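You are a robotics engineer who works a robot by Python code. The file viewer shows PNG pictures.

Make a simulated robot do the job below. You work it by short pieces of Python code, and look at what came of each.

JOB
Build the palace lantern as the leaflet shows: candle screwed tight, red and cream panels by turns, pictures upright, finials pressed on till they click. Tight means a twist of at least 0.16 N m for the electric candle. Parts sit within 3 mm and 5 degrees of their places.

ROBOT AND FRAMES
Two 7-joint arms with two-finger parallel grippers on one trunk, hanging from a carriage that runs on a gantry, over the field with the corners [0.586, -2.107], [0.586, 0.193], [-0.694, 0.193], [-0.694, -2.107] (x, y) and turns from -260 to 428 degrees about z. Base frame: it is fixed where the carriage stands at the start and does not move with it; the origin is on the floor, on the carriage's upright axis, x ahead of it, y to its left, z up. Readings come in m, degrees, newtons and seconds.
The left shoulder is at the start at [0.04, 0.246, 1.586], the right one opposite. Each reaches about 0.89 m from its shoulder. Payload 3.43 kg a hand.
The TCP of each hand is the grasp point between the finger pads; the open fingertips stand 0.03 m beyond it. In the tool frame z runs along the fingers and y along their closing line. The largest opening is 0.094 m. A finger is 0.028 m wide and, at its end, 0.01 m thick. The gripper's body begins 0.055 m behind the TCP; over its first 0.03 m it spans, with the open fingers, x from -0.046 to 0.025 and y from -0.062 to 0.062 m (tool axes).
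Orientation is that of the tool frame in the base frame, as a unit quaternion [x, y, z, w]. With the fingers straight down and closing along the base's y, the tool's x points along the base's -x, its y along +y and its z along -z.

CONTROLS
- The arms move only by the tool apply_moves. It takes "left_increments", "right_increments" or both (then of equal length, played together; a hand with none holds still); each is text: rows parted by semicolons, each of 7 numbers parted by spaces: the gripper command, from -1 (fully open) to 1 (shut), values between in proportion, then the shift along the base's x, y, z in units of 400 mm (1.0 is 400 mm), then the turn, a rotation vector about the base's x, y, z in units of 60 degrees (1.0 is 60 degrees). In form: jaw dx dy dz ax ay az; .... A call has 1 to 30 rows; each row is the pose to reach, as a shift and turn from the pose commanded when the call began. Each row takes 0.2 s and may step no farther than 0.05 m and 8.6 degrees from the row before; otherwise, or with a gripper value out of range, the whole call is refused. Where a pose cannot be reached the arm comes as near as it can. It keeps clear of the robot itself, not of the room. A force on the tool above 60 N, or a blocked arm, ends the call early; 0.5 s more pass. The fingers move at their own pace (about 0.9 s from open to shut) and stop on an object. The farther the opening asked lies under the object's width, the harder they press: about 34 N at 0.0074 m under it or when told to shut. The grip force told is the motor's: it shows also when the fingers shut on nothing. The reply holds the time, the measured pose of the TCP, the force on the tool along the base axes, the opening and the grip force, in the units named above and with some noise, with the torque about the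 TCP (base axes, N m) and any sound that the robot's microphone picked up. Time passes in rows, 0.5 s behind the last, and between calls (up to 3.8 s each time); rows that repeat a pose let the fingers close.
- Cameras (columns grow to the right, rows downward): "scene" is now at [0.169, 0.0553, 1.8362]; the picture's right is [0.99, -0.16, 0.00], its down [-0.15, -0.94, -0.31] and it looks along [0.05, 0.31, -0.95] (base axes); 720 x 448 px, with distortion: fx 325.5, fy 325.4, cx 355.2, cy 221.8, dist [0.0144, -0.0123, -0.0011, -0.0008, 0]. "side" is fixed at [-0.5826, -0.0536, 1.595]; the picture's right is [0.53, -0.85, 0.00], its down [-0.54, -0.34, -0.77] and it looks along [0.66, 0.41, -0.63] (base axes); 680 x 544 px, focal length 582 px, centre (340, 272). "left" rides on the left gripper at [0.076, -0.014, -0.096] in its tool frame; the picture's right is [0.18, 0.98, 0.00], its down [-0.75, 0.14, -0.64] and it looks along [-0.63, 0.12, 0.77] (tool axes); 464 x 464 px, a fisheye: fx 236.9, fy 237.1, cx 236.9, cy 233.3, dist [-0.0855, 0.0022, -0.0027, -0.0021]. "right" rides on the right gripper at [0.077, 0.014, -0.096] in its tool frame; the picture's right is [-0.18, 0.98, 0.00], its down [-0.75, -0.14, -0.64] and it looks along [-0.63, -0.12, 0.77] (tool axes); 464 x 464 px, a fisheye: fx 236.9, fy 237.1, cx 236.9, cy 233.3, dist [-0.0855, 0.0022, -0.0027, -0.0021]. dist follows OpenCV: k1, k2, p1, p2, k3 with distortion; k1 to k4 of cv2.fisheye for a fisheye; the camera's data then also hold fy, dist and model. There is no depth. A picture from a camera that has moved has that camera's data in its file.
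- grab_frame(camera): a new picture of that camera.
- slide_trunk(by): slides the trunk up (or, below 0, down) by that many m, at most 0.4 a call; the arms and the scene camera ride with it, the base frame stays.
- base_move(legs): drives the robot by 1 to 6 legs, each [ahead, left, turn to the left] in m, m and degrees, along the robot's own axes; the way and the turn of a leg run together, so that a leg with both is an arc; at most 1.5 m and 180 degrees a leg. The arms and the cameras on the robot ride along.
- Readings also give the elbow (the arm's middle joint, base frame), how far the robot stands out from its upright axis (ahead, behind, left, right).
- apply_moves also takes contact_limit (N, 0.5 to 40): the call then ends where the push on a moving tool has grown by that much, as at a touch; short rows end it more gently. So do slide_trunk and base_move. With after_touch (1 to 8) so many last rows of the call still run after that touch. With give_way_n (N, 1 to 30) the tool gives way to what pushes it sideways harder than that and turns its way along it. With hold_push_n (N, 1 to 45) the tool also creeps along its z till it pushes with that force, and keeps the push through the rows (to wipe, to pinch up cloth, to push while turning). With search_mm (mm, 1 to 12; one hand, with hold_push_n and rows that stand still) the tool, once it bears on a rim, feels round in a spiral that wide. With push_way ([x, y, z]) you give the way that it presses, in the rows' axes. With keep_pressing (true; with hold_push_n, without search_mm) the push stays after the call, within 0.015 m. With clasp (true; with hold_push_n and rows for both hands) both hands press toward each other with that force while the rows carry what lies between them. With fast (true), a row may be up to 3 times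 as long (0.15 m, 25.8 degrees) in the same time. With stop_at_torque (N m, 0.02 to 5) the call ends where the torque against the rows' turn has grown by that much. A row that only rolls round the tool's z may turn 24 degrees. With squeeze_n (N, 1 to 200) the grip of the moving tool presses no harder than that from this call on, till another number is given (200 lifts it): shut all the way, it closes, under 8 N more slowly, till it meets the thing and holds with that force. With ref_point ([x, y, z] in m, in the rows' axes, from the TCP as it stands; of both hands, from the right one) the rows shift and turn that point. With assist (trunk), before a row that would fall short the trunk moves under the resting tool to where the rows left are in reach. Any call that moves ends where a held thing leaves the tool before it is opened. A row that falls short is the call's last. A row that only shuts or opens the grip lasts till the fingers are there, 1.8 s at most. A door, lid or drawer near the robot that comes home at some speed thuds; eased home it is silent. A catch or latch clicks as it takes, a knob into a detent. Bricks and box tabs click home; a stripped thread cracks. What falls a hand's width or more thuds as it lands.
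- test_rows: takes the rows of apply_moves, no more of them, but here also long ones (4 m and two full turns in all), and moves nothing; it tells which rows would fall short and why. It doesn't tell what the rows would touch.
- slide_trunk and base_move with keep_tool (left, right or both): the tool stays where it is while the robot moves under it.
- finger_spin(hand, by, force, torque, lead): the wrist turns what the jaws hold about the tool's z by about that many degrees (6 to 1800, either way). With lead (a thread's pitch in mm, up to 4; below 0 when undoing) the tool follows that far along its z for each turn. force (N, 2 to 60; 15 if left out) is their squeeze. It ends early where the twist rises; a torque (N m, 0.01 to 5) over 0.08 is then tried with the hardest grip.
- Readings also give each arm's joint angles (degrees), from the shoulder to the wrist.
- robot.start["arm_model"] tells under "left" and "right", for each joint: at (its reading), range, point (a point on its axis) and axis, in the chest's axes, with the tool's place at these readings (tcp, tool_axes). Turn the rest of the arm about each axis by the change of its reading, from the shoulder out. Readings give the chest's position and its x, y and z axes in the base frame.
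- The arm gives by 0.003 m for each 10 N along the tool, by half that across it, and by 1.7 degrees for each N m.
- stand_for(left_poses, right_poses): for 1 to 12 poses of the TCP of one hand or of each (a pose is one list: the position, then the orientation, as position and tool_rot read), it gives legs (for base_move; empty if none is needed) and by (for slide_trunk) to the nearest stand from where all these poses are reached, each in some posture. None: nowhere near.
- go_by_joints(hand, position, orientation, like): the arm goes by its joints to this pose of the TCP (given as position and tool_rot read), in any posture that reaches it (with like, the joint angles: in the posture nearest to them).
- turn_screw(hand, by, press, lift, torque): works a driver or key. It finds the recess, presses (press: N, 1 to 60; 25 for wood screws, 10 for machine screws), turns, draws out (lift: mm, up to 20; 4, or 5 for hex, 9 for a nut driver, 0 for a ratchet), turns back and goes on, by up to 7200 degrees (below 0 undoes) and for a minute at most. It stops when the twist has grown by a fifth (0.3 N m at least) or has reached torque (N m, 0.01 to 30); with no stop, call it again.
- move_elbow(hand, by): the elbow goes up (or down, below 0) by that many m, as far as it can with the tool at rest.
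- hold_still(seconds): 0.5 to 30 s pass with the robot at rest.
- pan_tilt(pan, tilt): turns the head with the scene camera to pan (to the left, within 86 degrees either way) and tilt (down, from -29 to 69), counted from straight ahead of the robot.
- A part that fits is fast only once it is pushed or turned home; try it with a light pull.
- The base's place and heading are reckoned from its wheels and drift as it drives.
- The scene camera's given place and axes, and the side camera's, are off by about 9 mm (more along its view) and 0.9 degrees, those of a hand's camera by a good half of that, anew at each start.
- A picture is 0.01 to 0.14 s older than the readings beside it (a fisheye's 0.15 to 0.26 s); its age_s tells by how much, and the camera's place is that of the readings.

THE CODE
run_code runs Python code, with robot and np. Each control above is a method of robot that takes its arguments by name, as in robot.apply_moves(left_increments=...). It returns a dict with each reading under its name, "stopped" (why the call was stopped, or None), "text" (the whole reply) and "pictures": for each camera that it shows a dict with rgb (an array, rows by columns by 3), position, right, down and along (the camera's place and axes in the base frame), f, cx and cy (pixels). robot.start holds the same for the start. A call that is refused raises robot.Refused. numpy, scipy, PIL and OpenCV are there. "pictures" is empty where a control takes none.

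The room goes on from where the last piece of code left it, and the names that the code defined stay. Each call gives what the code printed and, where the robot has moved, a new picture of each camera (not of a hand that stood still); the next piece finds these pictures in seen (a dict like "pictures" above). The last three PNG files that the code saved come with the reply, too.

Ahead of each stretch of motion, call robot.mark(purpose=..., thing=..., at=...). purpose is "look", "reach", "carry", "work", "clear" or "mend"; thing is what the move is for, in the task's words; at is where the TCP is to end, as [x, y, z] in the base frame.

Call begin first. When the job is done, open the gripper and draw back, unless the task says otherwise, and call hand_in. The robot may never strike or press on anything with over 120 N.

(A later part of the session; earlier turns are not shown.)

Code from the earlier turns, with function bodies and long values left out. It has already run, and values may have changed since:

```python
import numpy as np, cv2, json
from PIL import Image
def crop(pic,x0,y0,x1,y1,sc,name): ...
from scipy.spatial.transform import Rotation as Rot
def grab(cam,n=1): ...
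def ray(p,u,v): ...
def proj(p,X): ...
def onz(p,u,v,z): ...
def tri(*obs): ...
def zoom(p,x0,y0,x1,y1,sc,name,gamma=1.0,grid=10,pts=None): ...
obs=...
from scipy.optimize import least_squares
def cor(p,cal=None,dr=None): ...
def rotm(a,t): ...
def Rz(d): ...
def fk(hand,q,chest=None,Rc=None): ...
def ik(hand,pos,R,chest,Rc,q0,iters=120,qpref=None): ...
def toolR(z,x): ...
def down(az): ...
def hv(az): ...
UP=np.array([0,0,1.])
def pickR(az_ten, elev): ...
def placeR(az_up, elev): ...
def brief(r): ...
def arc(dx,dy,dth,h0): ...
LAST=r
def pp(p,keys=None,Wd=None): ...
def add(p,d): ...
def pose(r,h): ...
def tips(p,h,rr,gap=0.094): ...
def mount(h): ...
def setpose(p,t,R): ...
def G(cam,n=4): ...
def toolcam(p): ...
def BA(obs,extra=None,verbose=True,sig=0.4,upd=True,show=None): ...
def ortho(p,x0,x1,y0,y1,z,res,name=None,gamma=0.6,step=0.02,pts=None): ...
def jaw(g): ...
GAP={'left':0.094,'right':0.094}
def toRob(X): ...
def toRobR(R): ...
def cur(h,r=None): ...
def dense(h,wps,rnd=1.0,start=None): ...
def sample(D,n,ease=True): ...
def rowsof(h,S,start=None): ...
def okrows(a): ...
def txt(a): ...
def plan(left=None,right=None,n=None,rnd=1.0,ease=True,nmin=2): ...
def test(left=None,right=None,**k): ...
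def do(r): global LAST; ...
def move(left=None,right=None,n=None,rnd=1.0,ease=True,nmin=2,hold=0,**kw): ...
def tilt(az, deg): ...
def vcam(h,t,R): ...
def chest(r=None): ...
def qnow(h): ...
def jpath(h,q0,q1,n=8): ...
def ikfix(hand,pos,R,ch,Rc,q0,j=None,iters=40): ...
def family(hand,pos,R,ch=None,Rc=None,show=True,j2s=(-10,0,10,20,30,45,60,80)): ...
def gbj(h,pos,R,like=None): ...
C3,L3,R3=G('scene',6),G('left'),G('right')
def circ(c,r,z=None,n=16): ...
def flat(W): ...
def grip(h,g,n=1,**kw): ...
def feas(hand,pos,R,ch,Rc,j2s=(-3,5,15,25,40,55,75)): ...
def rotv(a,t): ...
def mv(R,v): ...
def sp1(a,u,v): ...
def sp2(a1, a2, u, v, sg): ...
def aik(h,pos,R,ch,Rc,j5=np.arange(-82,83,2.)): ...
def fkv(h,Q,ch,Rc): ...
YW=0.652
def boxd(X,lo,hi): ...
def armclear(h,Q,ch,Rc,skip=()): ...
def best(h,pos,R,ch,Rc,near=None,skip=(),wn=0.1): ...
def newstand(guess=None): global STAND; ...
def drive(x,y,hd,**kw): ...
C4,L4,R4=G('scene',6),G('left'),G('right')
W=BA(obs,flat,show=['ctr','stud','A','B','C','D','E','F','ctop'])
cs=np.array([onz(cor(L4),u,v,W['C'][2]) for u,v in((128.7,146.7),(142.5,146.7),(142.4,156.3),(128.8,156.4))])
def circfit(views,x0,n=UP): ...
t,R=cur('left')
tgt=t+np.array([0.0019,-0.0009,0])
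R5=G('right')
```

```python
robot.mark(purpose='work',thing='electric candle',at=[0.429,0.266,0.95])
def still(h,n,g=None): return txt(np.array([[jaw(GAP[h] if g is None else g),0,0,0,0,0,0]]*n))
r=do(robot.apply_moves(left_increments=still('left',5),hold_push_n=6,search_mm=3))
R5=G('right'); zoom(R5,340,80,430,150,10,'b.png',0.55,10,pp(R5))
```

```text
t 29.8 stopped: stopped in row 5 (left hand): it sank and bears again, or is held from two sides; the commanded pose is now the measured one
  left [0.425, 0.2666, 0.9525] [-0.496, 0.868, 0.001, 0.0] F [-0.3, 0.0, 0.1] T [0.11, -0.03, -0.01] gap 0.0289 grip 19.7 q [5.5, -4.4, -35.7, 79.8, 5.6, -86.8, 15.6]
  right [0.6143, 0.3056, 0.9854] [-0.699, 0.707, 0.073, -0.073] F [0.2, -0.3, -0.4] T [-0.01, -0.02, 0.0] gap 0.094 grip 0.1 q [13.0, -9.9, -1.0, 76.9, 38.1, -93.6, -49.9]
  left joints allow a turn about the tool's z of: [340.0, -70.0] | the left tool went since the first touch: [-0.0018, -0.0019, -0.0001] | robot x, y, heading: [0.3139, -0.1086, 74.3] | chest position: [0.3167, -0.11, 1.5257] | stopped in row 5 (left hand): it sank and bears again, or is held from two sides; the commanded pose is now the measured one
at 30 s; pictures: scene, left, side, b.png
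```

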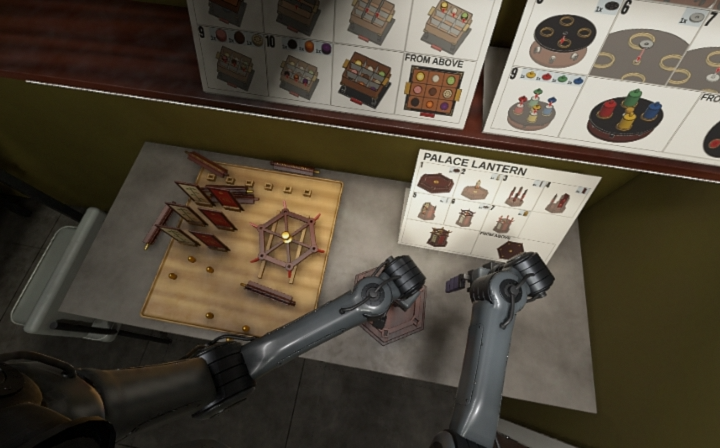

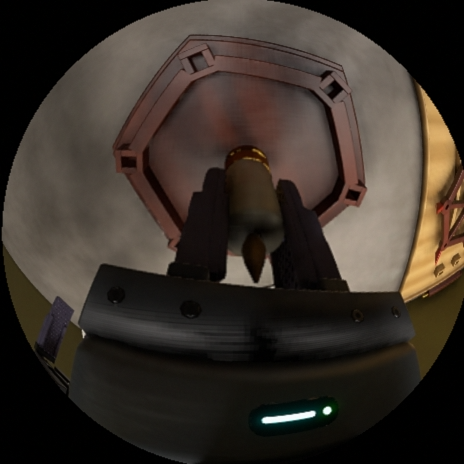

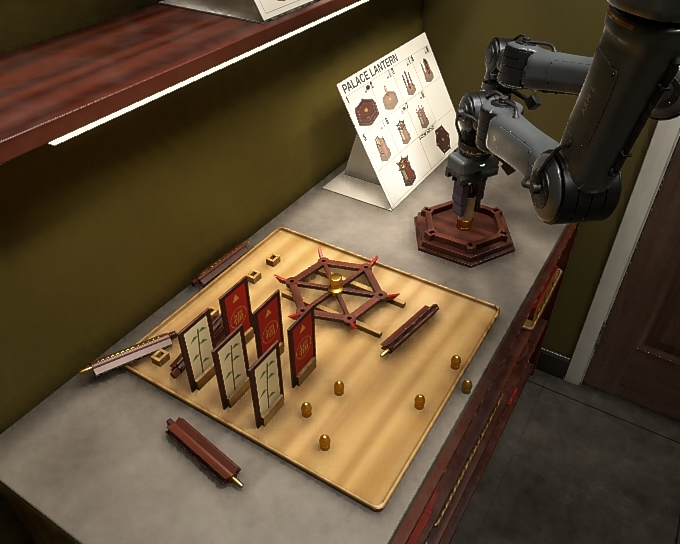

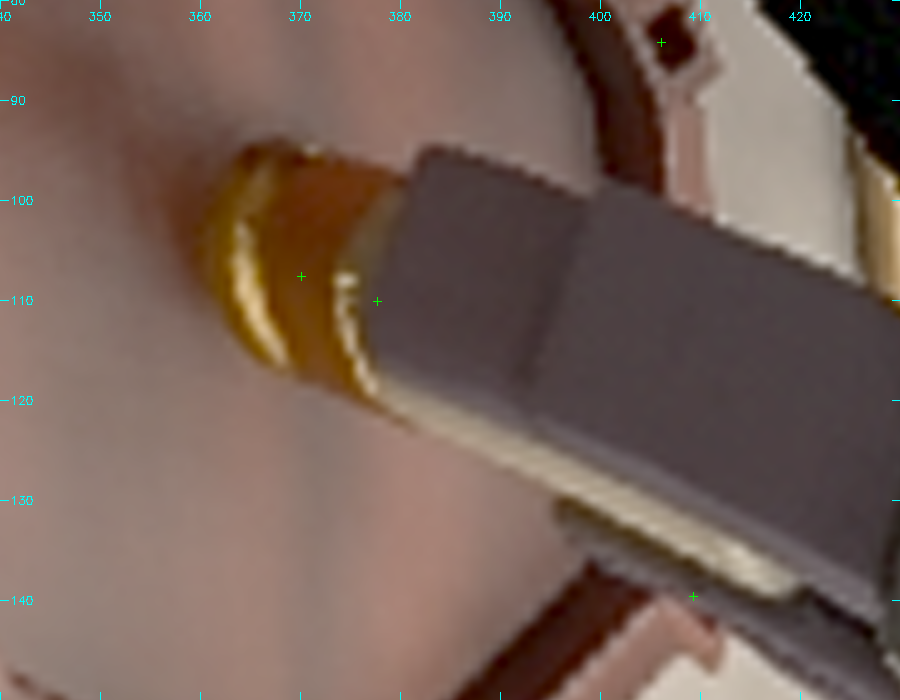

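```python
r=do(robot.finger_spin(hand='left',by=720,force=12,lead=1.5))
R5=G('right'); zoom(R5,290,30,440,195,7,'b.png',0.55,10,pp(R5))
```

```text
t 70.9 stopped: None
  left [0.4252, 0.265, 0.9485] [0.869, 0.494, 0.004, -0.001] F [0.9, 0.1, 0.2] T [0.01, 0.0, -0.03] gap 0.0454 grip 0.0 q [45.1, 7.7, -81.6, 68.3, -70.3, -40.9, -55.4]
  right [0.6146, 0.3055, 0.9853] [-0.699, 0.707, 0.073, -0.073] F [-0.1, 0.2, 0.5] T [-0.02, 0.02, -0.01] gap 0.094 grip 0.1 q [13.0, -9.9, -1.0, 76.9, 38.1, -93.6, -49.9]
  robot x, y, heading: [0.314, -0.1085, 74.2] | chest position: [0.3169, -0.1099, 1.5257] | fingers rolled: 720.0 | strokes: 5
at 71 s; pictures: scene, left, side, b.png
```

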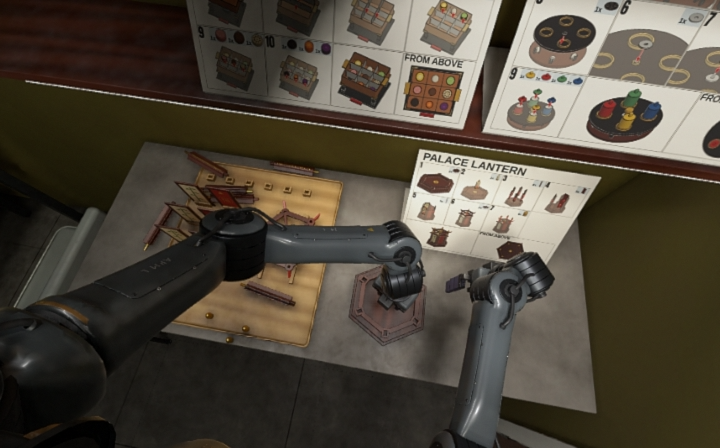

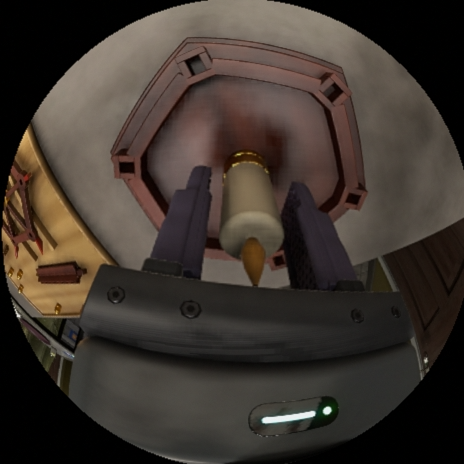

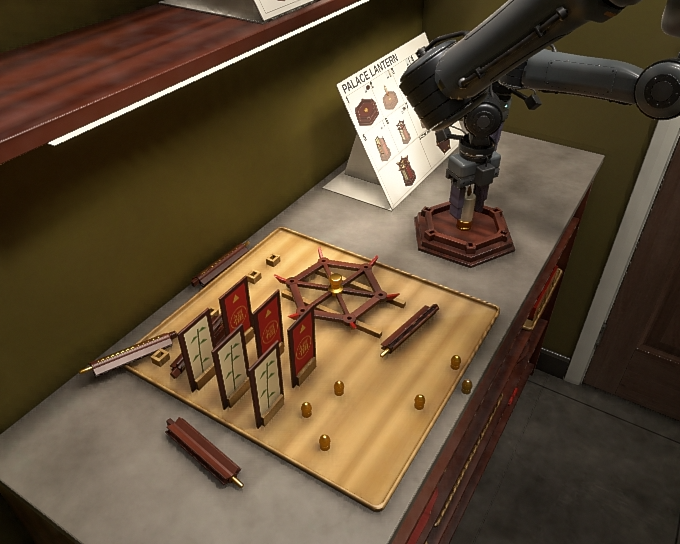

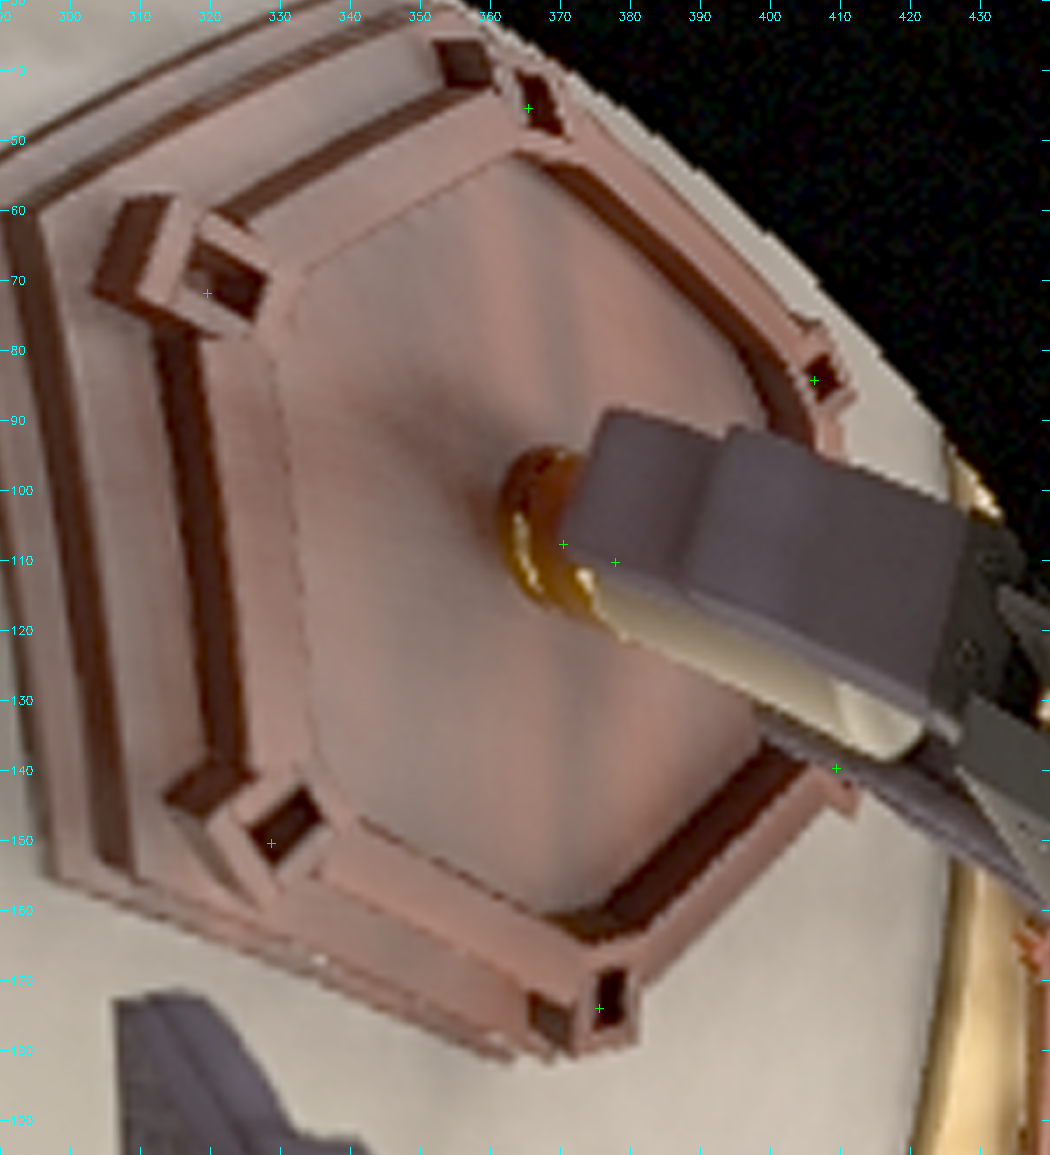

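```python
print(LAST['left_elbow'],armclear('left',qnow('left')[None],*chest(),skip=('lantern',)))
L5=G('left'); S5=G('side')
zoom(L5,205,130,295,200,12,'a.png',0.55,5)
zoom(S5,440,185,490,245,16,'b.png',0.55,5)
t,R=cur('left'); print(t,np.degrees(np.arctan2(R[1,0],R[0,0])))
Q=aik('left',t,R,*chest()); 
for q in Q[::6]: print(q.round(),fk('left',q,*chest())[2][3].round(2))
```

```text
[0.1443, 0.2339, 1.2894] (array([0.1195]), array([0.1218]), array([13.7]))
[0.4268 0.2629 0.9485] 59.206250437616895
[ 27.   4. -50.  68. -72. -66. -78.] [0.14 0.16 1.23]
[  16.   -0.  -36.   72.  -60.  -79. -101.] [0.14 0.1  1.21]
[  12.   -1.  -33.   75.  -48.  -83. -115.] [0.14 0.08 1.2 ]
[   9.   -2.  -32.   77.  -36.  -84. -127.] [0.14 0.06 1.2 ]
[   7.   -2.  -33.   79.  -24.  -85. -138.] [0.14 0.05 1.19]
[   6.   -3.  -34.   80.  -12.  -86. -149.] [0.14 0.04 1.19]
[   5.   -4.  -35.   80.    0.  -86. -160.] [0.15 0.04 1.19]
[   5.   -5.  -36.   80.   12.  -86. -170.] [0.15 0.03 1.19]
[  5.  -9. -38.  76.  40. -84. 164.] [0.18 0.03 1.2 ]
[  6. -12. -37.  74.  52. -82. 151.] [0.19 0.02 1.2 ]
[  6. -18. -32.  70.  64. -77. 136.] [0.22 0.02 1.21]
[ 49.   8. -89.  69. -68. -35. -51.] [0.15 0.25 1.31]
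[  66.    2. -117.   73.  -56.  -16.  -33.] [0.19 0.28 1.37]
[  76.   -5. -135.   76.  -44.   -4.  -20.] [0.23 0.29 1.42]
at 71 s; pictures: a.png, b.png
```

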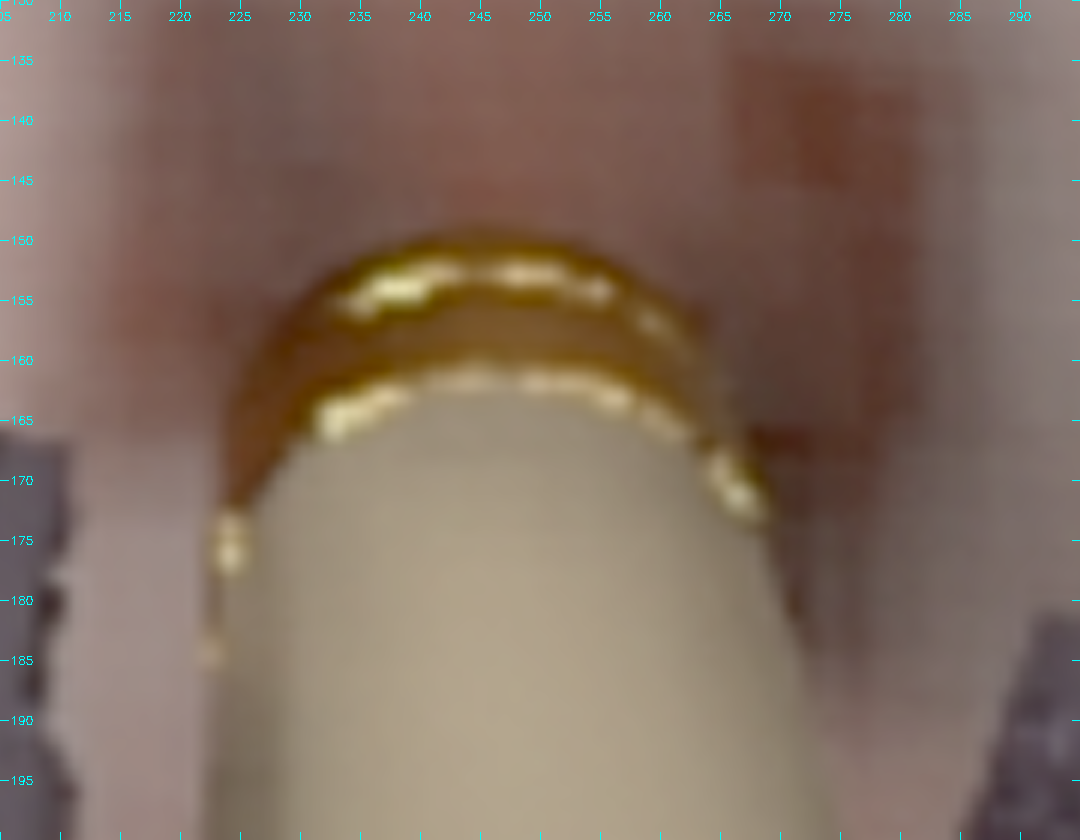

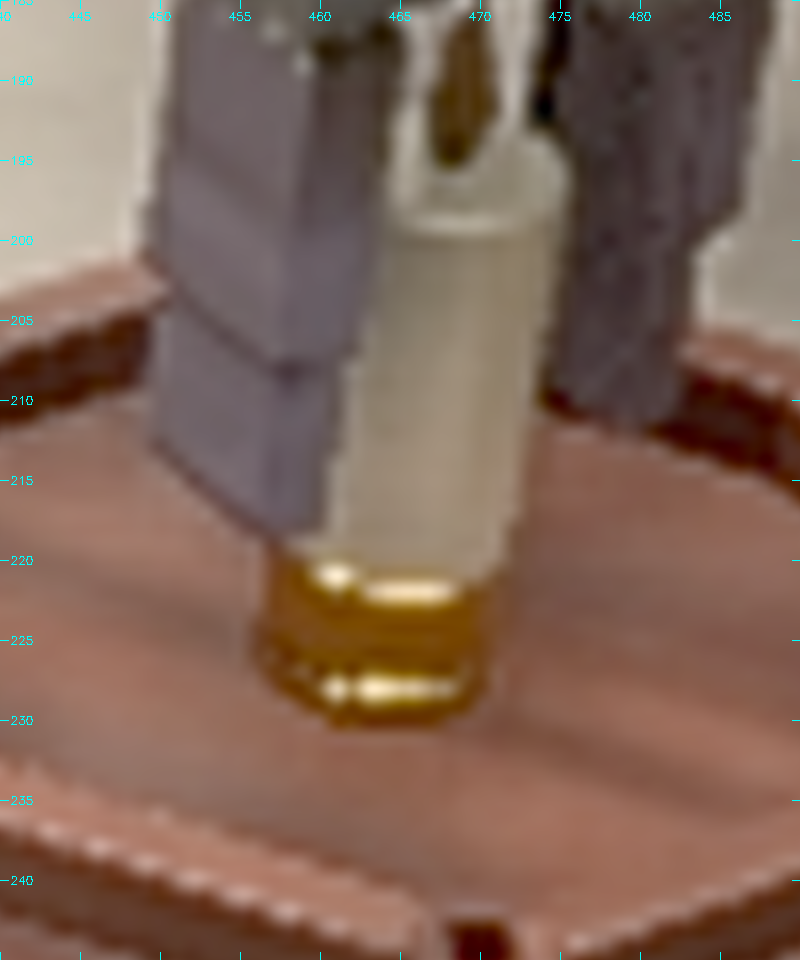

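```python
r=do(robot.finger_spin(hand='left',by=540,force=12,lead=1.5))
R5=G('right'); zoom(R5,290,30,440,195,7,'b.png',0.55,10,pp(R5))
```

```text
t 122.8 stopped: it turns too hard, or the strokes slip, at about 0.43 N m
  left [0.4251, 0.2646, 0.9476] [-0.414, 0.91, -0.002, -0.002] F [0.8, -0.3, -0.2] T [-0.02, 0.0, -0.03] gap 0.0456 grip 0.1 q [20.3, 0.6, -39.4, 68.3, -66.9, -75.5, 78.5]
  right [0.6146, 0.3055, 0.9853] [-0.699, 0.707, 0.073, -0.073] F [1.2, -0.3, 0.0] T [-0.03, 0.01, -0.04] gap 0.094 grip 0.1 q [13.0, -9.9, -1.0, 76.9, 38.1, -93.6, -49.9]
  robot x, y, heading: [0.314, -0.1085, 74.2] | chest position: [0.3169, -0.1099, 1.5257] | fingers rolled: 369.0 | strokes: 7 | stopped: it turns too hard, or the strokes slip, at about 0.43 N m
at 123 s; pictures: scene, left, side, b.png
```

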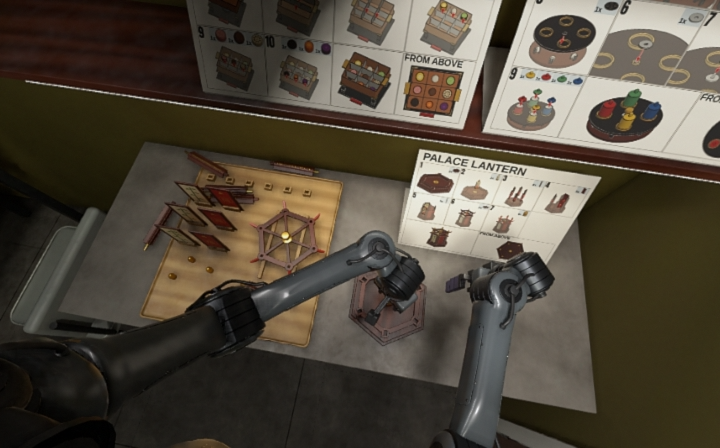

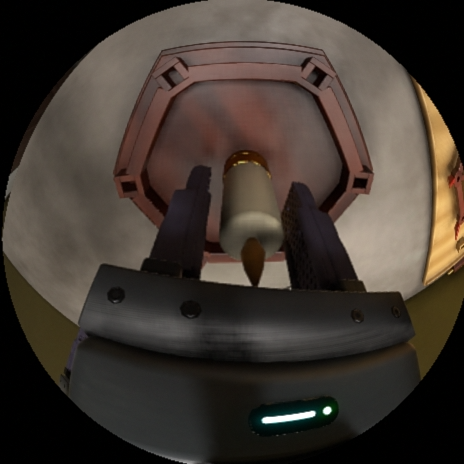

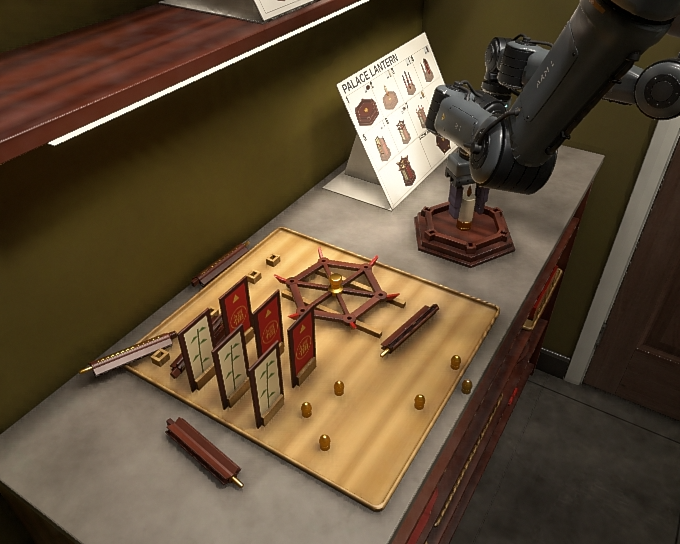

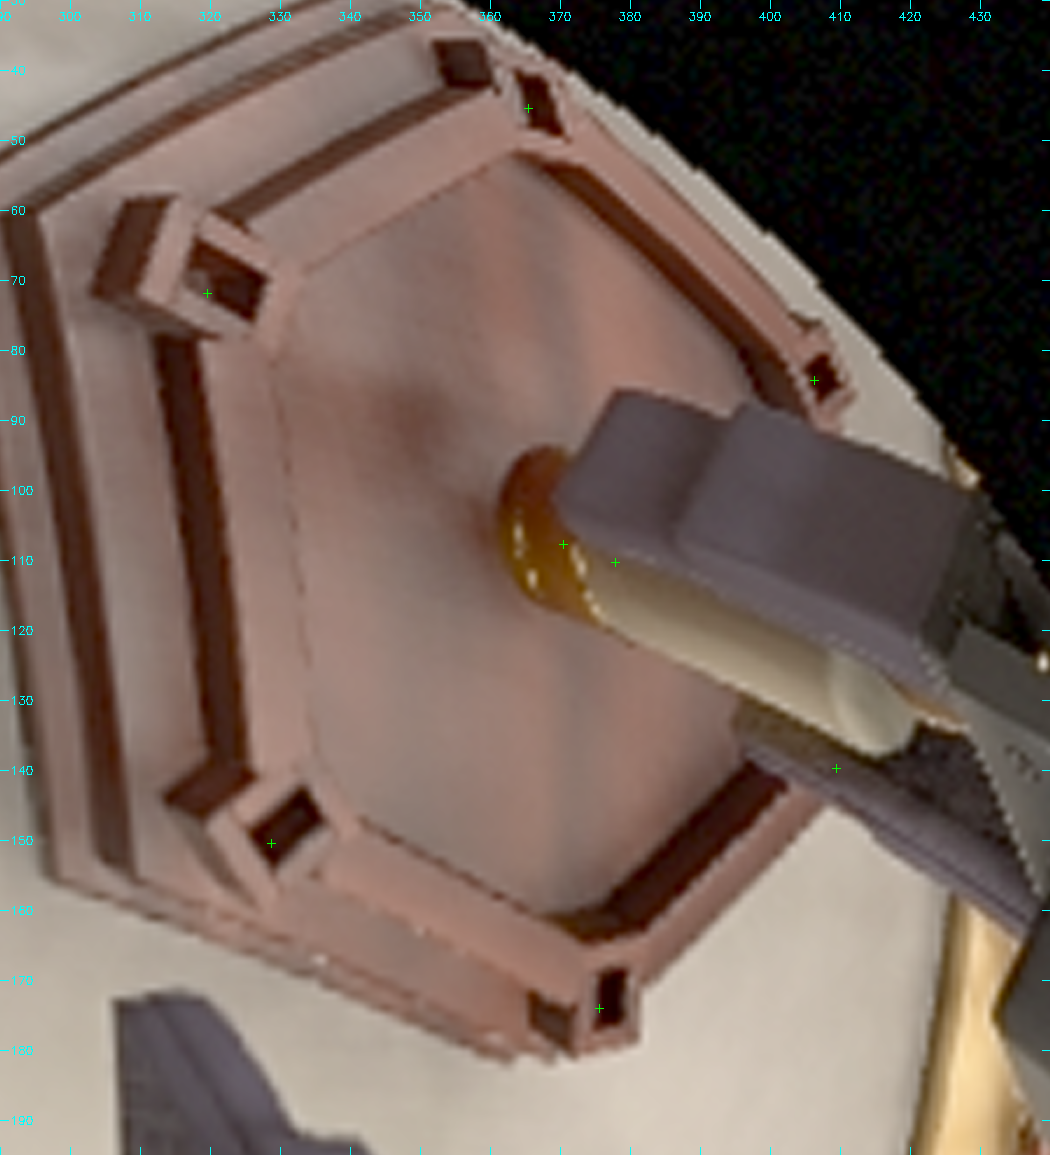

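```python
GAP['left']=0.0456
L6,R6=G('left'),G('right')
ch,Rc=chest(); print(ch,cur('left')[0])
def azd(v): return np.degrees(np.arctan2(v[1],v[0]))
print(azd(cur('left')[1][:,0]))
g5=np.array([0.0175,0.2399,0.872])+hv(-10)*0.04
for e in(45,55,65,75,90):
    R=pickR(-10,e); p=g5-R[:,2]*0.02
    print(e,best('left',p,R,ch,Rc,qnow('left'),('lantern',)),best('left',p-R[:,2]*0.06,R,ch,Rc,qnow('left'),('lantern',))[1:])
    for k,az in (('A',-126),('F',-66),('B',-186)):
        R=placeR(az,e); print('    ',k,best('left',W[k]+UP*.115-R[:,2]*.02,R,ch,Rc,None,('lantern',)))
```

```text
[ 0.3184 -0.112   1.5257] [0.4267 0.2625 0.9476]
-131.10252111188657
45 (array([ -6.0672,  31.4349,   8.5468,  53.4022, -82.    , -10.4101, 140.5628]), np.float64(-0.7970965427781217), (np.float64(-0.002), np.float64(0.202), 2)) (np.float64(11.243414752686345), (np.float64(0.022), np.float64(0.255), 12))
     A (array([  62.5673,   25.7927, -119.1798,   99.058 ,    2.    ,  -54.9505,  100.4426]), np.float64(25.0), (np.float64(0.084), np.float64(0.166), 28))
     F (array([  37.1661,   18.9943,  -92.1512,   94.8808,    0.    , -102.856 ,  122.8698]), np.float64(12.144034809032846), (np.float64(0.174), np.float64(0.126), 12))
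     B (array([ 21.1283,  12.7267, -38.0826,  78.4175, -56.    , -26.1545,  15.6611]), np.float64(25.0), (np.float64(0.103), np.float64(0.114), 28))
55 (array([-12.9084,  30.7962,   8.9237,  69.0948, -76.    , -18.7845, 149.3864]), np.float64(7.83087958169644), (np.float64(0.016), np.float64(0.199), 8)) (np.float64(10.439552528563127), (np.float64(0.055), np.float64(0.246), 10))
     A (array([ -4.524 ,  12.9799, -42.4105,  97.1837,  18.    , -32.6305,   9.3667]), np.float64(25.0), (np.float64(0.198), np.float64(0.055), 36))
     F (array([  42.8446,   14.5306, -103.4709,   90.091 ,    0.    , -107.793 ,  130.9854]), np.float64(7.206972787177634), (np.float64(0.155), np.float64(0.113), 7))
     B (array([ 16.509 ,  11.1093, -30.8847,  75.2578, -56.    , -17.2948,   6.4012]), np.float64(25.0), (np.float64(0.117), np.float64(0.106), 28))
65 (array([-16.9899,  33.6332,   3.0177,  80.4069, -68.    , -25.3339, 157.6979]), np.float64(14.302082522987575), (np.float64(0.035), np.float64(0.208), 14)) (np.float64(6.58353692776609), (np.float64(0.081), np.float64(0.224), 7))
     A (array([ -1.3422,  17.9103, -51.5877,  93.1104,  26.    , -19.494 ,  15.6474]), np.float64(25.0), (np.float64(0.172), np.float64(0.053), 41))
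     F (array([  45.7175,    9.1715, -112.2501,   83.8653,    0.    , -112.7672,  136.8059]), np.float64(2.2328150161980886), (np.float64(0.151), np.float64(0.106), 2))
     B (array([ 16.2502,  12.2482, -31.6229,  70.3079, -54.    ,  -3.1599,   2.0654]), np.float64(25.0), (np.float64(0.124), np.float64(0.11), 30))
75 (array([-18.7812,  25.3194,   9.6891,  86.4973, -68.    , -43.9214, 155.0216]), np.float64(16.0), (np.float64(0.056), np.float64(0.178), 16)) (np.float64(20.283128073057384), (np.float64(0.112), np.float64(0.29), 20))
     A (array([  1.3017,  18.9474, -58.4522,  86.6108,  34.    ,  -6.1913,  20.3537]), np.float64(25.0), (np.float64(0.142), np.float64(0.05), 42))
     F (array([ -4.7665, -22.914 , -38.0246,  57.859 ,  82.    ,   9.0676,  17.3721]), np.float64(-41.74486739571317), (np.float64(0.146), np.float64(-0.083), 0))
     B (array([ 17.367 ,  11.7719, -32.4605,  62.2535, -54.    ,  11.2219,  -3.2997]), np.float64(25.0), (np.float64(0.116), np.float64(0.109), 30))
90 (array([-22.1244,  11.4087,  14.0186,  94.9036, -48.    , -68.781 , 132.7985]), np.float64(25.0), (np.float64(0.091), np.float64(0.122), 34)) (np.float64(25.0), (np.float64(0.15), np.float64(0.236), 30))
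     A (array([  1.0464,  13.468 , -57.85  ,  72.8974,  40.    ,  16.965 ,  23.9397]), np.float64(25.0), (np.float64(0.088), np.float64(0.05), 36))
     F (None, -99, None)
     B (array([ 24.5981,  10.7057, -45.032 ,  44.9983, -50.    ,  40.4423,  -7.0811]), np.float64(25.0), (np.float64(0.096), np.float64(0.108), 34))
at 123 s; pictures: none, as the robot has not moved
```

```python
t,R=cur('left')
R5p=pickR(-10,60); pre=g5-R5p[:,2]*0.08
LW=[(t+UP*0.075,),(np.array([0.25,0.25,1.03]),Rot.from_rotvec([0,0,np.radians(55)]).as_matrix()@R),(pre,R5p,0.05)]
test(LW);
```

```text
rows 19 left hand would fall short: row 15, 16, 17, 18, 19 (row 15: the arm would meet the robot's body; short by 0.006 m and 2.0 degrees; another posture of the arm reaches the last pose; with assist the robot looks for a place from which the rows are in reach)
at 123 s; pictures: scene, side
```

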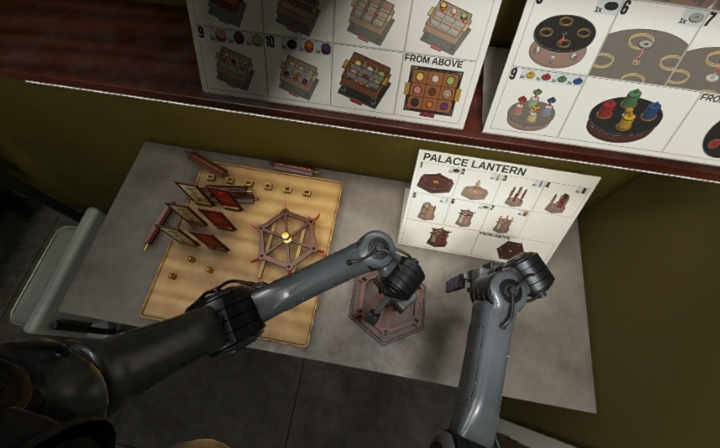

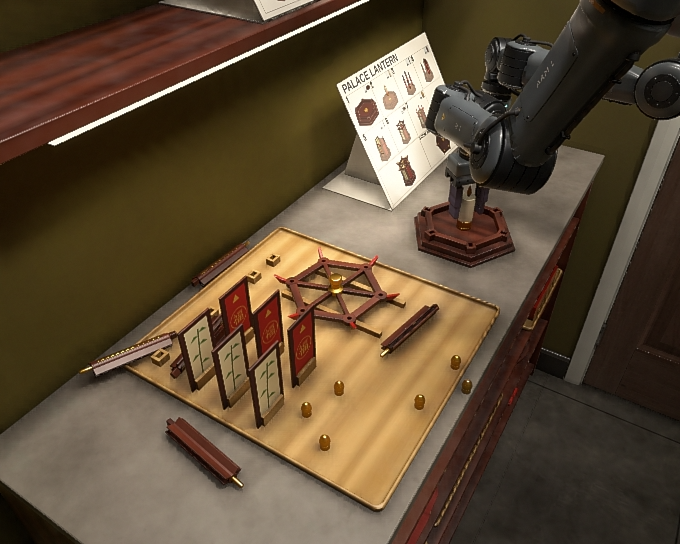

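```python
def boxpts(lo,hi,st=0.01):
    g=[np.linspace(a,b,max(2,int(np.ceil((b-a)/st))+1)) for a,b in zip(lo,hi)]
    X=np.stack(np.meshgrid(*g,indexing='ij'),-1).reshape(-1,3)
    on=(np.isclose(X,lo)|np.isclose(X,hi)).any(1); return X[on]
def handpts(h,gap,st=0.01):
    cy=-0.014 if h=='left' else 0.014; P={}
    P['tip']=np.r_[boxpts([-.014,gap/2,0.005],[.014,gap/2+.010,.03],st/2),boxpts([-.014,-gap/2-.010,0.005],[.014,-gap/2,.03],st/2)]
    P['finger']=np.r_[boxpts([-.014,gap/2,-.055],[.014,gap/2+.017,.005],st),boxpts([-.014,-gap/2-.017,-.055],[.014,-gap/2,.005],st)]
    P['body']=np.r_[boxpts([-.046,-.062,-.125],[.027,.062,-.055],st),boxpts([-.04,-.04,-.16],[.04,.04,-.125],st*1.5)]
    P['cam']=boxpts([.06,cy-.018,-.125],[.105,cy+.018,-.085],st)
    return P
OBS={}   # name -> (centre,R,half)
def aabb(lo,hi): lo=np.array(lo,float);hi=np.array(hi,float); return ((lo+hi)/2,np.eye(3),(hi-lo)/2)
OBS['table']=aabb([-.49,.07,0],[.97,.7,.856]); OBS['tray']=aabb([-.222,.11,.8],[.24,.61,.861]); OBS['wall']=aabb([-2,YW,0],[2,1.2,3]); OBS['shelf']=aabb([-.45,.445,1.315],[1.0,.7,1.37])
OBS['leaf']=aabb([.43,.44,.85],[.82,.66,1.0]); OBS['leaf2']=aabb([.43,.49,1.0],[.82,.66,1.16])
PANX={'cream':-.168,'red':-.075}; PANY=[.462,.396,.330]
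for cn,x in PANX.items():
    for i,y in enumerate(PANY): OBS['%s%d'%(cn,i+1)]=aabb([x-.034,y-.003,.86],[x+.034,y+.003,.993])
OBS['crown']=aabb([.0,.28,.86],[.225,.495,.895]); OBS['knob']=aabb([.10,.375,.86],[.128,.402,.908])
OBS['base']=aabb([.325,.15,.85],[.53,.38,.896]); OBS['candle']=aabb([.412,.247,.88],[.443,.279,.955]); OBS['flame']=aabb([.423,.258,.95],[.432,.268,.982])
for k in('fin1','fin2','f3','f4','f5','f6'): OBS[k]=aabb(W[k]-[.009,.009,.012],W[k]+[.009,.009,.012])
def sdist(X,o):
    c,R,hf=o; d=np.abs((X-c)@R)-hf; return np.linalg.norm(np.maximum(d,0),axis=-1)+np.minimum(d.max(-1),0)
def handclear(h,poses,gap,held=None,skip=(),top=4,st=0.012,obs_=None):
    P=handpts(h,gap,st)
    if held is not None: P['held']=held
    out={}
    for i,(t,R) in enumerate(poses):
        for pn,X in P.items():
            Y=X@R.T+t
            for on,o in (obs_ or OBS).items():
                if on in skip or (pn,on) in skip: continue
                d=sdist(Y,o).min()
                if d<out.get((pn,on),(9,))[0]: out[(pn,on)]=(round(float(d),4),i)
    return sorted(out.items(),key=lambda kv:kv[1][0])[:top]
def otherpts(h):
    o='left' if h=='right' else 'right'; t,R=cur(o); return np.concatenate(list(handpts(o,GAP[o],.025).values()))@R.T+t
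def jcheck(h,q1,q0=None,held=None,n=16,skip=(),gap=None,verbose=True):
    q0=qnow(h) if q0 is None else q0; Q=q0+(q1-q0)*np.linspace(0,1,n)[:,None]
    T,Rt,P,A=fkv(h,Q,*chest()); env,body,mg=armclear(h,Q,*chest(),skip=('lantern',))
    d=T[-1]-T[0]; a=np.clip((T-T[0])@d/(d@d),0,1); dev=np.linalg.norm(T-T[0]-a[:,None]*d,axis=1).max()
    hc=handclear(h,list(zip(T,Rt)),GAP[h] if gap is None else gap,held,skip)
    if verbose: print('dev %.3f sink %.3f env %.3f body %.3f'%(dev,min(T[0,2],T[-1,2])-T[:,2].min(),env.min(),body.min()),hc)
    return T,Rt
def rowsim(h,S,q0=None,chs=None):
    q=(qnow(h) if q0 is None else q0).copy(); out=[]; ch,Rc=chs or chest()
    for p,R in zip(S[0],S[1].as_matrix()):
        q,e,_=ikfix(h,p,R,ch,Rc,q,None,20); out.append(np.r_[q,e])
    return np.array(out)
S,_=plan([(t+UP*0.075,)]); qs=rowsim('left',S['left'])[-1,:7]; print(qs.round())
q1,sc,inf=best('left',pre,R5p,*chest(),qs,('lantern',)); print(q1.round(),sc,inf)
jcheck('left',q1,qs)
S=sample(dense('left',[(g5-R5p[:,2]*0.02,)],start=(pre,R5p)),4); print(rowsim('left',S,q1).round(1))
print(handclear('left',[(g5-R5p[:,2]*0.015,R5p)],0.05))
```

```text
[   9.  -18.   -9.   80.  -83. -106.   70.]
[-20.  41.   6.  85. -74. -14. 164.] 8.45576939974029 (np.float64(0.069), np.float64(0.236), 8)
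dev 0.085 sink 0.047 env 0.051 body -0.035 [(('tip', 'tray'), (-0.0041, 9)), (('tip', 'base'), (-0.0012, 5)), (('tip', 'candle'), (0.0007, 2)), (('tip', 'table'), (0.0009, 9))]
[[-19.2  40.3   4.9  83.3 -72.8 -14.9 162.3   0. ]
 [-17.6  38.7   2.7  80.5 -70.8 -15.8 160.2   0. ]
 [-16.1  37.2   0.7  77.8 -68.8 -16.5 158.1   0. ]
 [-15.5  36.5  -0.1  76.5 -68.  -16.8 157.2   0. ]]
[(('tip', 'tray'), (-0.009, 0)), (('tip', 'table'), (-0.004, 0)), (('finger', 'crown'), (0.0006, 0)), (('tip', 'crown'), (0.0096, 0))]
at 123 s; pictures: none, as the robot has not moved
```

```python
def seg_box(a,b,w,hgt):
    a=np.array(a,float);b=np.array(b,float); d=b-a; L=np.linalg.norm(d); x=d/L; y=np.cross(UP,x); y/=np.linalg.norm(y)
    return ((a+b)/2,np.stack([x,y,np.cross(x,y)],1),np.array([L/2,w/2,hgt/2]))
OBS.pop('crown'); crk=['cr1','cr2','cr4','cr5','cr6','cr3']; cc=np.mean([W[k] for k in crk],0)
for i,k in enumerate(crk):
    OBS['crown%d'%i]=seg_box(W[k]-UP*.004,W[crk[(i+1)%6]]-UP*.004,.02,.008); o=(W[k]-cc)/.085
    OBS['crtip%d'%i]=seg_box(W[k]-UP*.002,W[k]+o*.033+UP*.008,.006,.008); OBS['spoke%d'%i]=seg_box(W[k]-UP*.004,cc-UP*.004,.008,.008)
OBS['rail1']=aabb([.058,.264,.85],[.069,.475,.873]); OBS['rail2']=aabb([.148,.264,.85],[.159,.475,.873])
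t,R=cur('left')
for end,rot in (([0.30,0.27,1.05],40),([0.2,0.27,1.04],80),([0.12,0.27,1.04],110)):
    LW=[(t+UP*0.07,),(np.array(end),Rz(rot)@R)]
    S=test(LW); qs=rowsim('left',S['left'])[-1,:7]; print(qs.round())
    pre=g5-R5p[:,2]*0.09; q1,sc,inf=best('left',pre,R5p,*chest(),qs,('lantern',)); print(q1.round(),sc); jcheck('left',q1,qs)
```

```text
rows 8 every row is in reach
[  -4.  -22.   10.  105.  -72. -112.   73.]
[-21.  41.   9.  86. -76. -15. 164.] 8.0
dev 0.067 sink 0.025 env 0.069 body -0.056 [(('tip', 'crtip0'), (0.0061, 10)), (('body', 'red3'), (0.0115, 15)), (('tip', 'crown5'), (0.0234, 10)), (('tip', 'crown0'), (0.0253, 10))]
rows 13 every row is in reach
[  -9.  -21.   22.  113.  -65. -107.   92.]
[-21.  41.   9.  86. -76. -15. 164.] 8.0
dev 0.057 sink 0.011 env 0.075 body -0.042 [(('body', 'red3'), (0.0115, 15)), (('tip', 'crtip5'), (0.0269, 14)), (('tip', 'crtip0'), (0.0306, 8)), (('tip', 'crown5'), (0.0307, 11))]
rows 16 every row is in reach
[  -9.  -21.   34.  117.  -55. -104.  101.]
[-21.  41.   9.  86. -76. -15. 164.] 8.0
dev 0.073 sink 0.003 env 0.077 body -0.038 [(('body', 'red3'), (0.0107, 14)), (('tip', 'crtip5'), (0.0248, 14)), (('tip', 'crown5'), (0.0377, 13)), (('tip', 'rail1'), (0.038, 12))]
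at 123 s; pictures: scene, side
```

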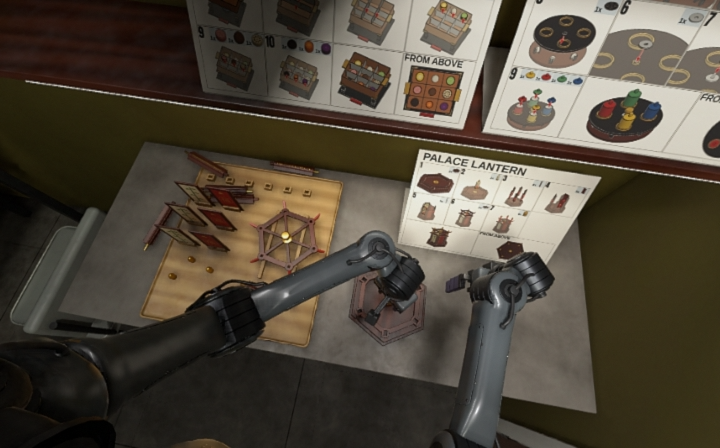

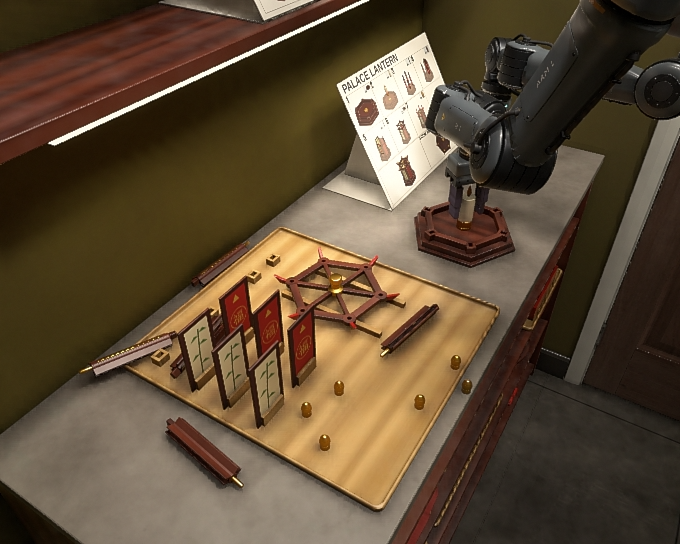

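```python
robot.mark(purpose='reach',thing='post',at=[0.055,0.235,0.89])
move([(t+UP*0.07,),(np.array([0.22,0.26,1.04]),Rz(70)@R,0.05)])
R5p=pickR(-10,65); g5=np.array([0.0175,0.2399,0.872])+hv(-10)*0.045
pre=g5-R5p[:,2]*0.022+UP*0.07
print(test([(pre,R5p)]) is None)
q1,sc,inf=best('left',pre,R5p,*chest(),qnow('left'),('lantern',)); print(q1.round(),sc); jcheck('left',q1);
```

```text
t 126.6 stopped: None
  left [0.2177, 0.2631, 1.0394] [0.861, -0.509, 0.004, -0.001] F [-0.4, 0.0, -0.3] T [-0.01, 0.01, -0.04] gap 0.0496 grip 0.1 q [-16.4, -0.7, -5.2, 117.2, -8.9, -100.9, 58.1]
  right [0.6146, 0.3056, 0.9853] [-0.699, 0.707, 0.073, -0.073] F [0.0, -0.2, 0.5] T [0.0, 0.01, 0.04] gap 0.094 grip 0.0 q [13.0, -9.8, -1.1, 77.0, 38.1, -93.7, -49.9]
  left joints allow a turn about the tool's z of: [50.0, -150.0] | robot x, y, heading: [0.314, -0.1085, 74.2] | chest position: [0.3169, -0.1099, 1.5252]
rows 9 left hand would fall short: row 8, 9 (row 8: the arm would meet the robot's body; short by 0.011 m and 3.0 degrees; another posture of the arm reaches the last pose; with assist the robot looks for a place from which the rows are in reach)
False
[  60.   73. -124.  103.  -18.    2. -154.] 17.56959183994576
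dev 0.209 sink 0.002 env 0.109 body 0.059 [(('tip', 'crtip0'), (0.0387, 13)), (('body', 'red3'), (0.0415, 15)), (('tip', 'flame'), (0.0443, 9)), (('tip', 'crown5'), (0.0462, 14))]
at 127 s; pictures: scene, left, side
```

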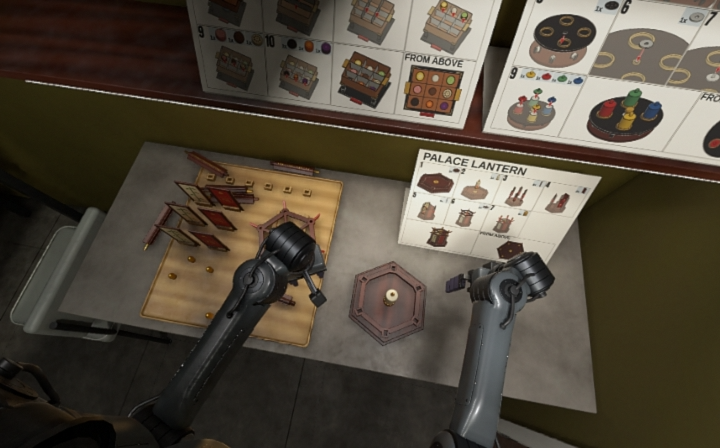

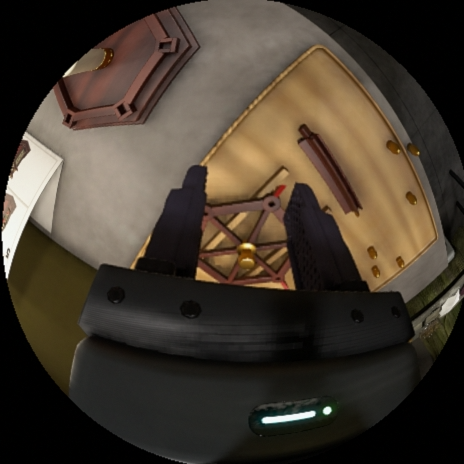

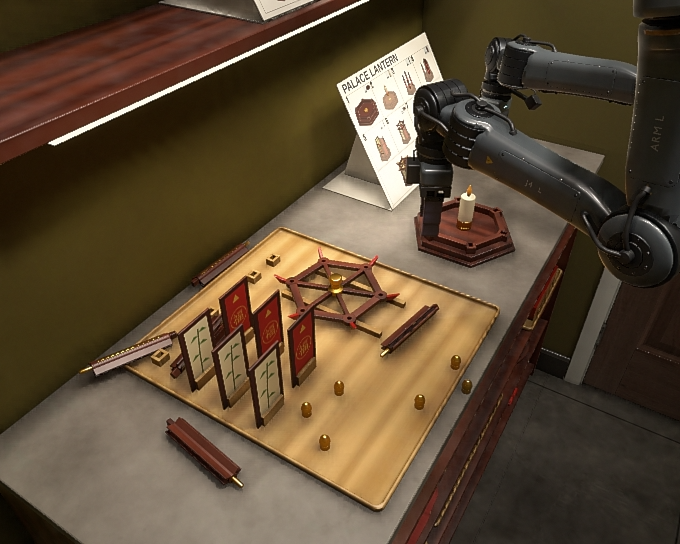

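```python
L7=G('left',6); R7=G('right',6); S7=G('side',8); C7=G('scene',8)
def rays(p,U,V):
    f=p['f']; fy=p.get('fy',f); m=p.get('model'); x=(U-p['cx'])/f; y=(V-p['cy'])/fy
    if m=='fisheye':
        rd=np.maximum(np.hypot(x,y),1e-9); th=rd.copy(); k=p['dist']
        for i in range(8):
            t2=th*th; th=th-(th*(1+t2*(k[0]+t2*(k[1]+t2*(k[2]+t2*k[3]))))-rd)/(1+t2*(3*k[0]+t2*(5*k[1]+t2*(7*k[2]+t2*9*k[3]))))
        c=np.stack([np.sin(th)*x/rd,np.sin(th)*y/rd,np.cos(th)],-1)
    else:
        if m=='radial':
            K=np.array([[f,0,p['cx']],[0,fy,p['cy']],[0,0,1.]]); q=cv2.undistortPoints(np.stack([U,V],-1).reshape(-1,1,2).astype(float),K,np.array(p['dist'])).reshape(U.shape+(2,)); x,y=q[...,0],q[...,1]
        c=np.stack([x,y,np.ones_like(x)],-1); c/=np.linalg.norm(c,axis=-1)[...,None]
    return c@np.stack([p['right'],p['down'],p['along']])
DIM=dict(Lb=.130,Lt=.012,Lp=.020,ai=.006,ao=.006,b=.006,g=.0052,t=.002,r1=.016,rp=.003,tx=.006,ty=.004,rr=.002)
def postprims(D=None):
    D=D or DIM; I=np.eye(3); Lb=D['Lb']
    P=[('box',np.array([(D['ao']-D['ai'])/2,0,Lb/2]),I,np.array([(D['ao']+D['ai'])/2,D['b'],Lb/2])),
       ('box',np.array([0,0,-D['Lt']/2]),I,np.array([D['tx'],D['ty'],D['Lt']/2]))]
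    for s in(1,-1):
        Rw=Rz(120*s)
        for w in(1,-1): P.append(('box',Rw@np.array([(D['r1']+.003)/2,w*(D['g']+D['t'])/2,Lb/2]),Rw,np.array([(D['r1']-.003)/2,D['t']/2,Lb/2])))
    P.append(('cyl',np.array([0,0,Lb+D['Lp']/2]),I,np.array([D['rp'],D['rp'],D['Lp']/2])))
    P.append(('cyl',np.array([D['ao'],0,Lb/2]),I,np.array([D['rr'],D['rr'],Lb*.42])))
    return P
def place(prims,t,R): return [(k,t+R@c,R@Rb,hf) for k,c,Rb,hf in prims]
def cast(o,Dd,prims):
    n=len(Dd); tb=np.full(n,np.inf,np.float32); idb=np.zeros(n,np.int32)
    for i,(k,c,Rb,hf) in enumerate(prims):
        ol=((o-c)@Rb).astype(np.float32); dl=Dd@Rb.astype(np.float32); hf=hf.astype(np.float32)
        with np.errstate(divide='ignore',invalid='ignore'):
            inv=1/dl; a=-ol*inv; b=np.abs(inv)*hf; tn=a-b; tf=a+b
            if k=='box':
                t0=np.maximum(np.maximum(tn[:,0],tn[:,1]),tn[:,2]); t1=np.minimum(np.minimum(tf[:,0],tf[:,1]),tf[:,2])
                hit=(t0<t1)&(t0>0)&(t0<tb); ii=np.nonzero(hit)[0]; ax=tn[ii].argmax(1); fid=2*ax+(dl[ii,ax]<0)
            else:
                A=dl[:,0]**2+dl[:,1]**2; cr=ol[0]*dl[:,1]-ol[1]*dl[:,0]; B=ol[0]*dl[:,0]+ol[1]*dl[:,1]; disc=A*hf[0]**2-cr*cr; sq=np.sqrt(np.maximum(disc,0))
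                c0=(-B-sq)/A; c1=(-B+sq)/A; t0=np.maximum(c0,tn[:,2]); t1=np.minimum(c1,tf[:,2])
                hit=(disc>0)&(t0<t1)&(t0>0)&(t0<tb); ii=np.nonzero(hit)[0]
                fid=np.where(c0[ii]>=tn[ii,2],np.clip(((cr[ii]/np.sqrt(A[ii])/hf[0]+1)*2).astype(int),0,3),4)
        tb[ii]=t0[ii]; idb[ii]=1+6*i+fid
    return idb,tb
def overlay(p,prims,box=None,sc=None,name='a.png',gamma=0.55,pad=10,side=True,maxw=1500):
    q=cor(p)
    if box is None:
        X=np.concatenate([[c+Rb@(hf*np.array([a,b,d])) for a in(-1,1) for b in(-1,1) for d in(-1,0,1)] for k,c,Rb,hf in prims]); uv=proj(q,X)
        box=(int(uv[:,0].min()-pad),int(uv[:,1].min()-pad),int(uv[:,0].max()+pad),int(uv[:,1].max()+pad))
    x0,y0,x1,y1=box; wide=(x1-x0)>(y1-y0)
    if sc is None: sc=min(14,(maxw/(x1-x0) if wide else maxw/2/(x1-x0)),(1100/2/(y1-y0) if wide else 1100/(y1-y0)))
    im=zoom(p,x0,y0,x1,y1,sc,'tmp.jpg',gamma,10 if sc<9 else 5); H,Wd=im.shape[:2]
    U,V=np.meshgrid(x0+np.arange(Wd)/sc,y0+np.arange(H)/sc)
    ids=cast(q['position'],rays(q,U,V).reshape(-1,3).astype(np.float32),prims)[0].reshape(H,Wd)
    cyl=np.array([False]+[k[0]=='cyl' and f<4 for k in prims for f in range(6)]); ids=np.where(cyl[ids],1+6*((ids-1)//6),ids)
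    e=np.zeros((H,Wd),bool); e[:,1:]|=ids[:,1:]!=ids[:,:-1]; e[1:]|=ids[1:]!=ids[:-1]
    o=im.copy(); o[e]=(0,255,0)
    out=np.concatenate([im,o],0 if wide else 1) if side else o
    if name: Image.fromarray(out).save(name)
    return out
def lying(tip,az,roll,pitch=0):
    # tip: pin tip; az: toward tenon; roll: outward(+x) turned from straight up about the tenon->pin axis
    z=-hv(az)*np.cos(np.radians(pitch))+UP*np.sin(np.radians(pitch)); R=toolR(z,UP); R=rotm(z,np.radians(roll))@R
    return np.array(tip)-z*(DIM['Lb']+DIM['Lp']),R
t5,R5_=lying([0.0175,0.2399,0.868],-10,-144); print(R5_[:,0])
for p,nm in((L7,'a.png'),(L3,'b.png'),(S7,'c.png')): overlay(p,place(postprims(),t5,R5_),name=nm)
```

```text
[-0.1021 -0.5789 -0.809 ]
at 127 s; pictures: a.png, b.png, c.png
```

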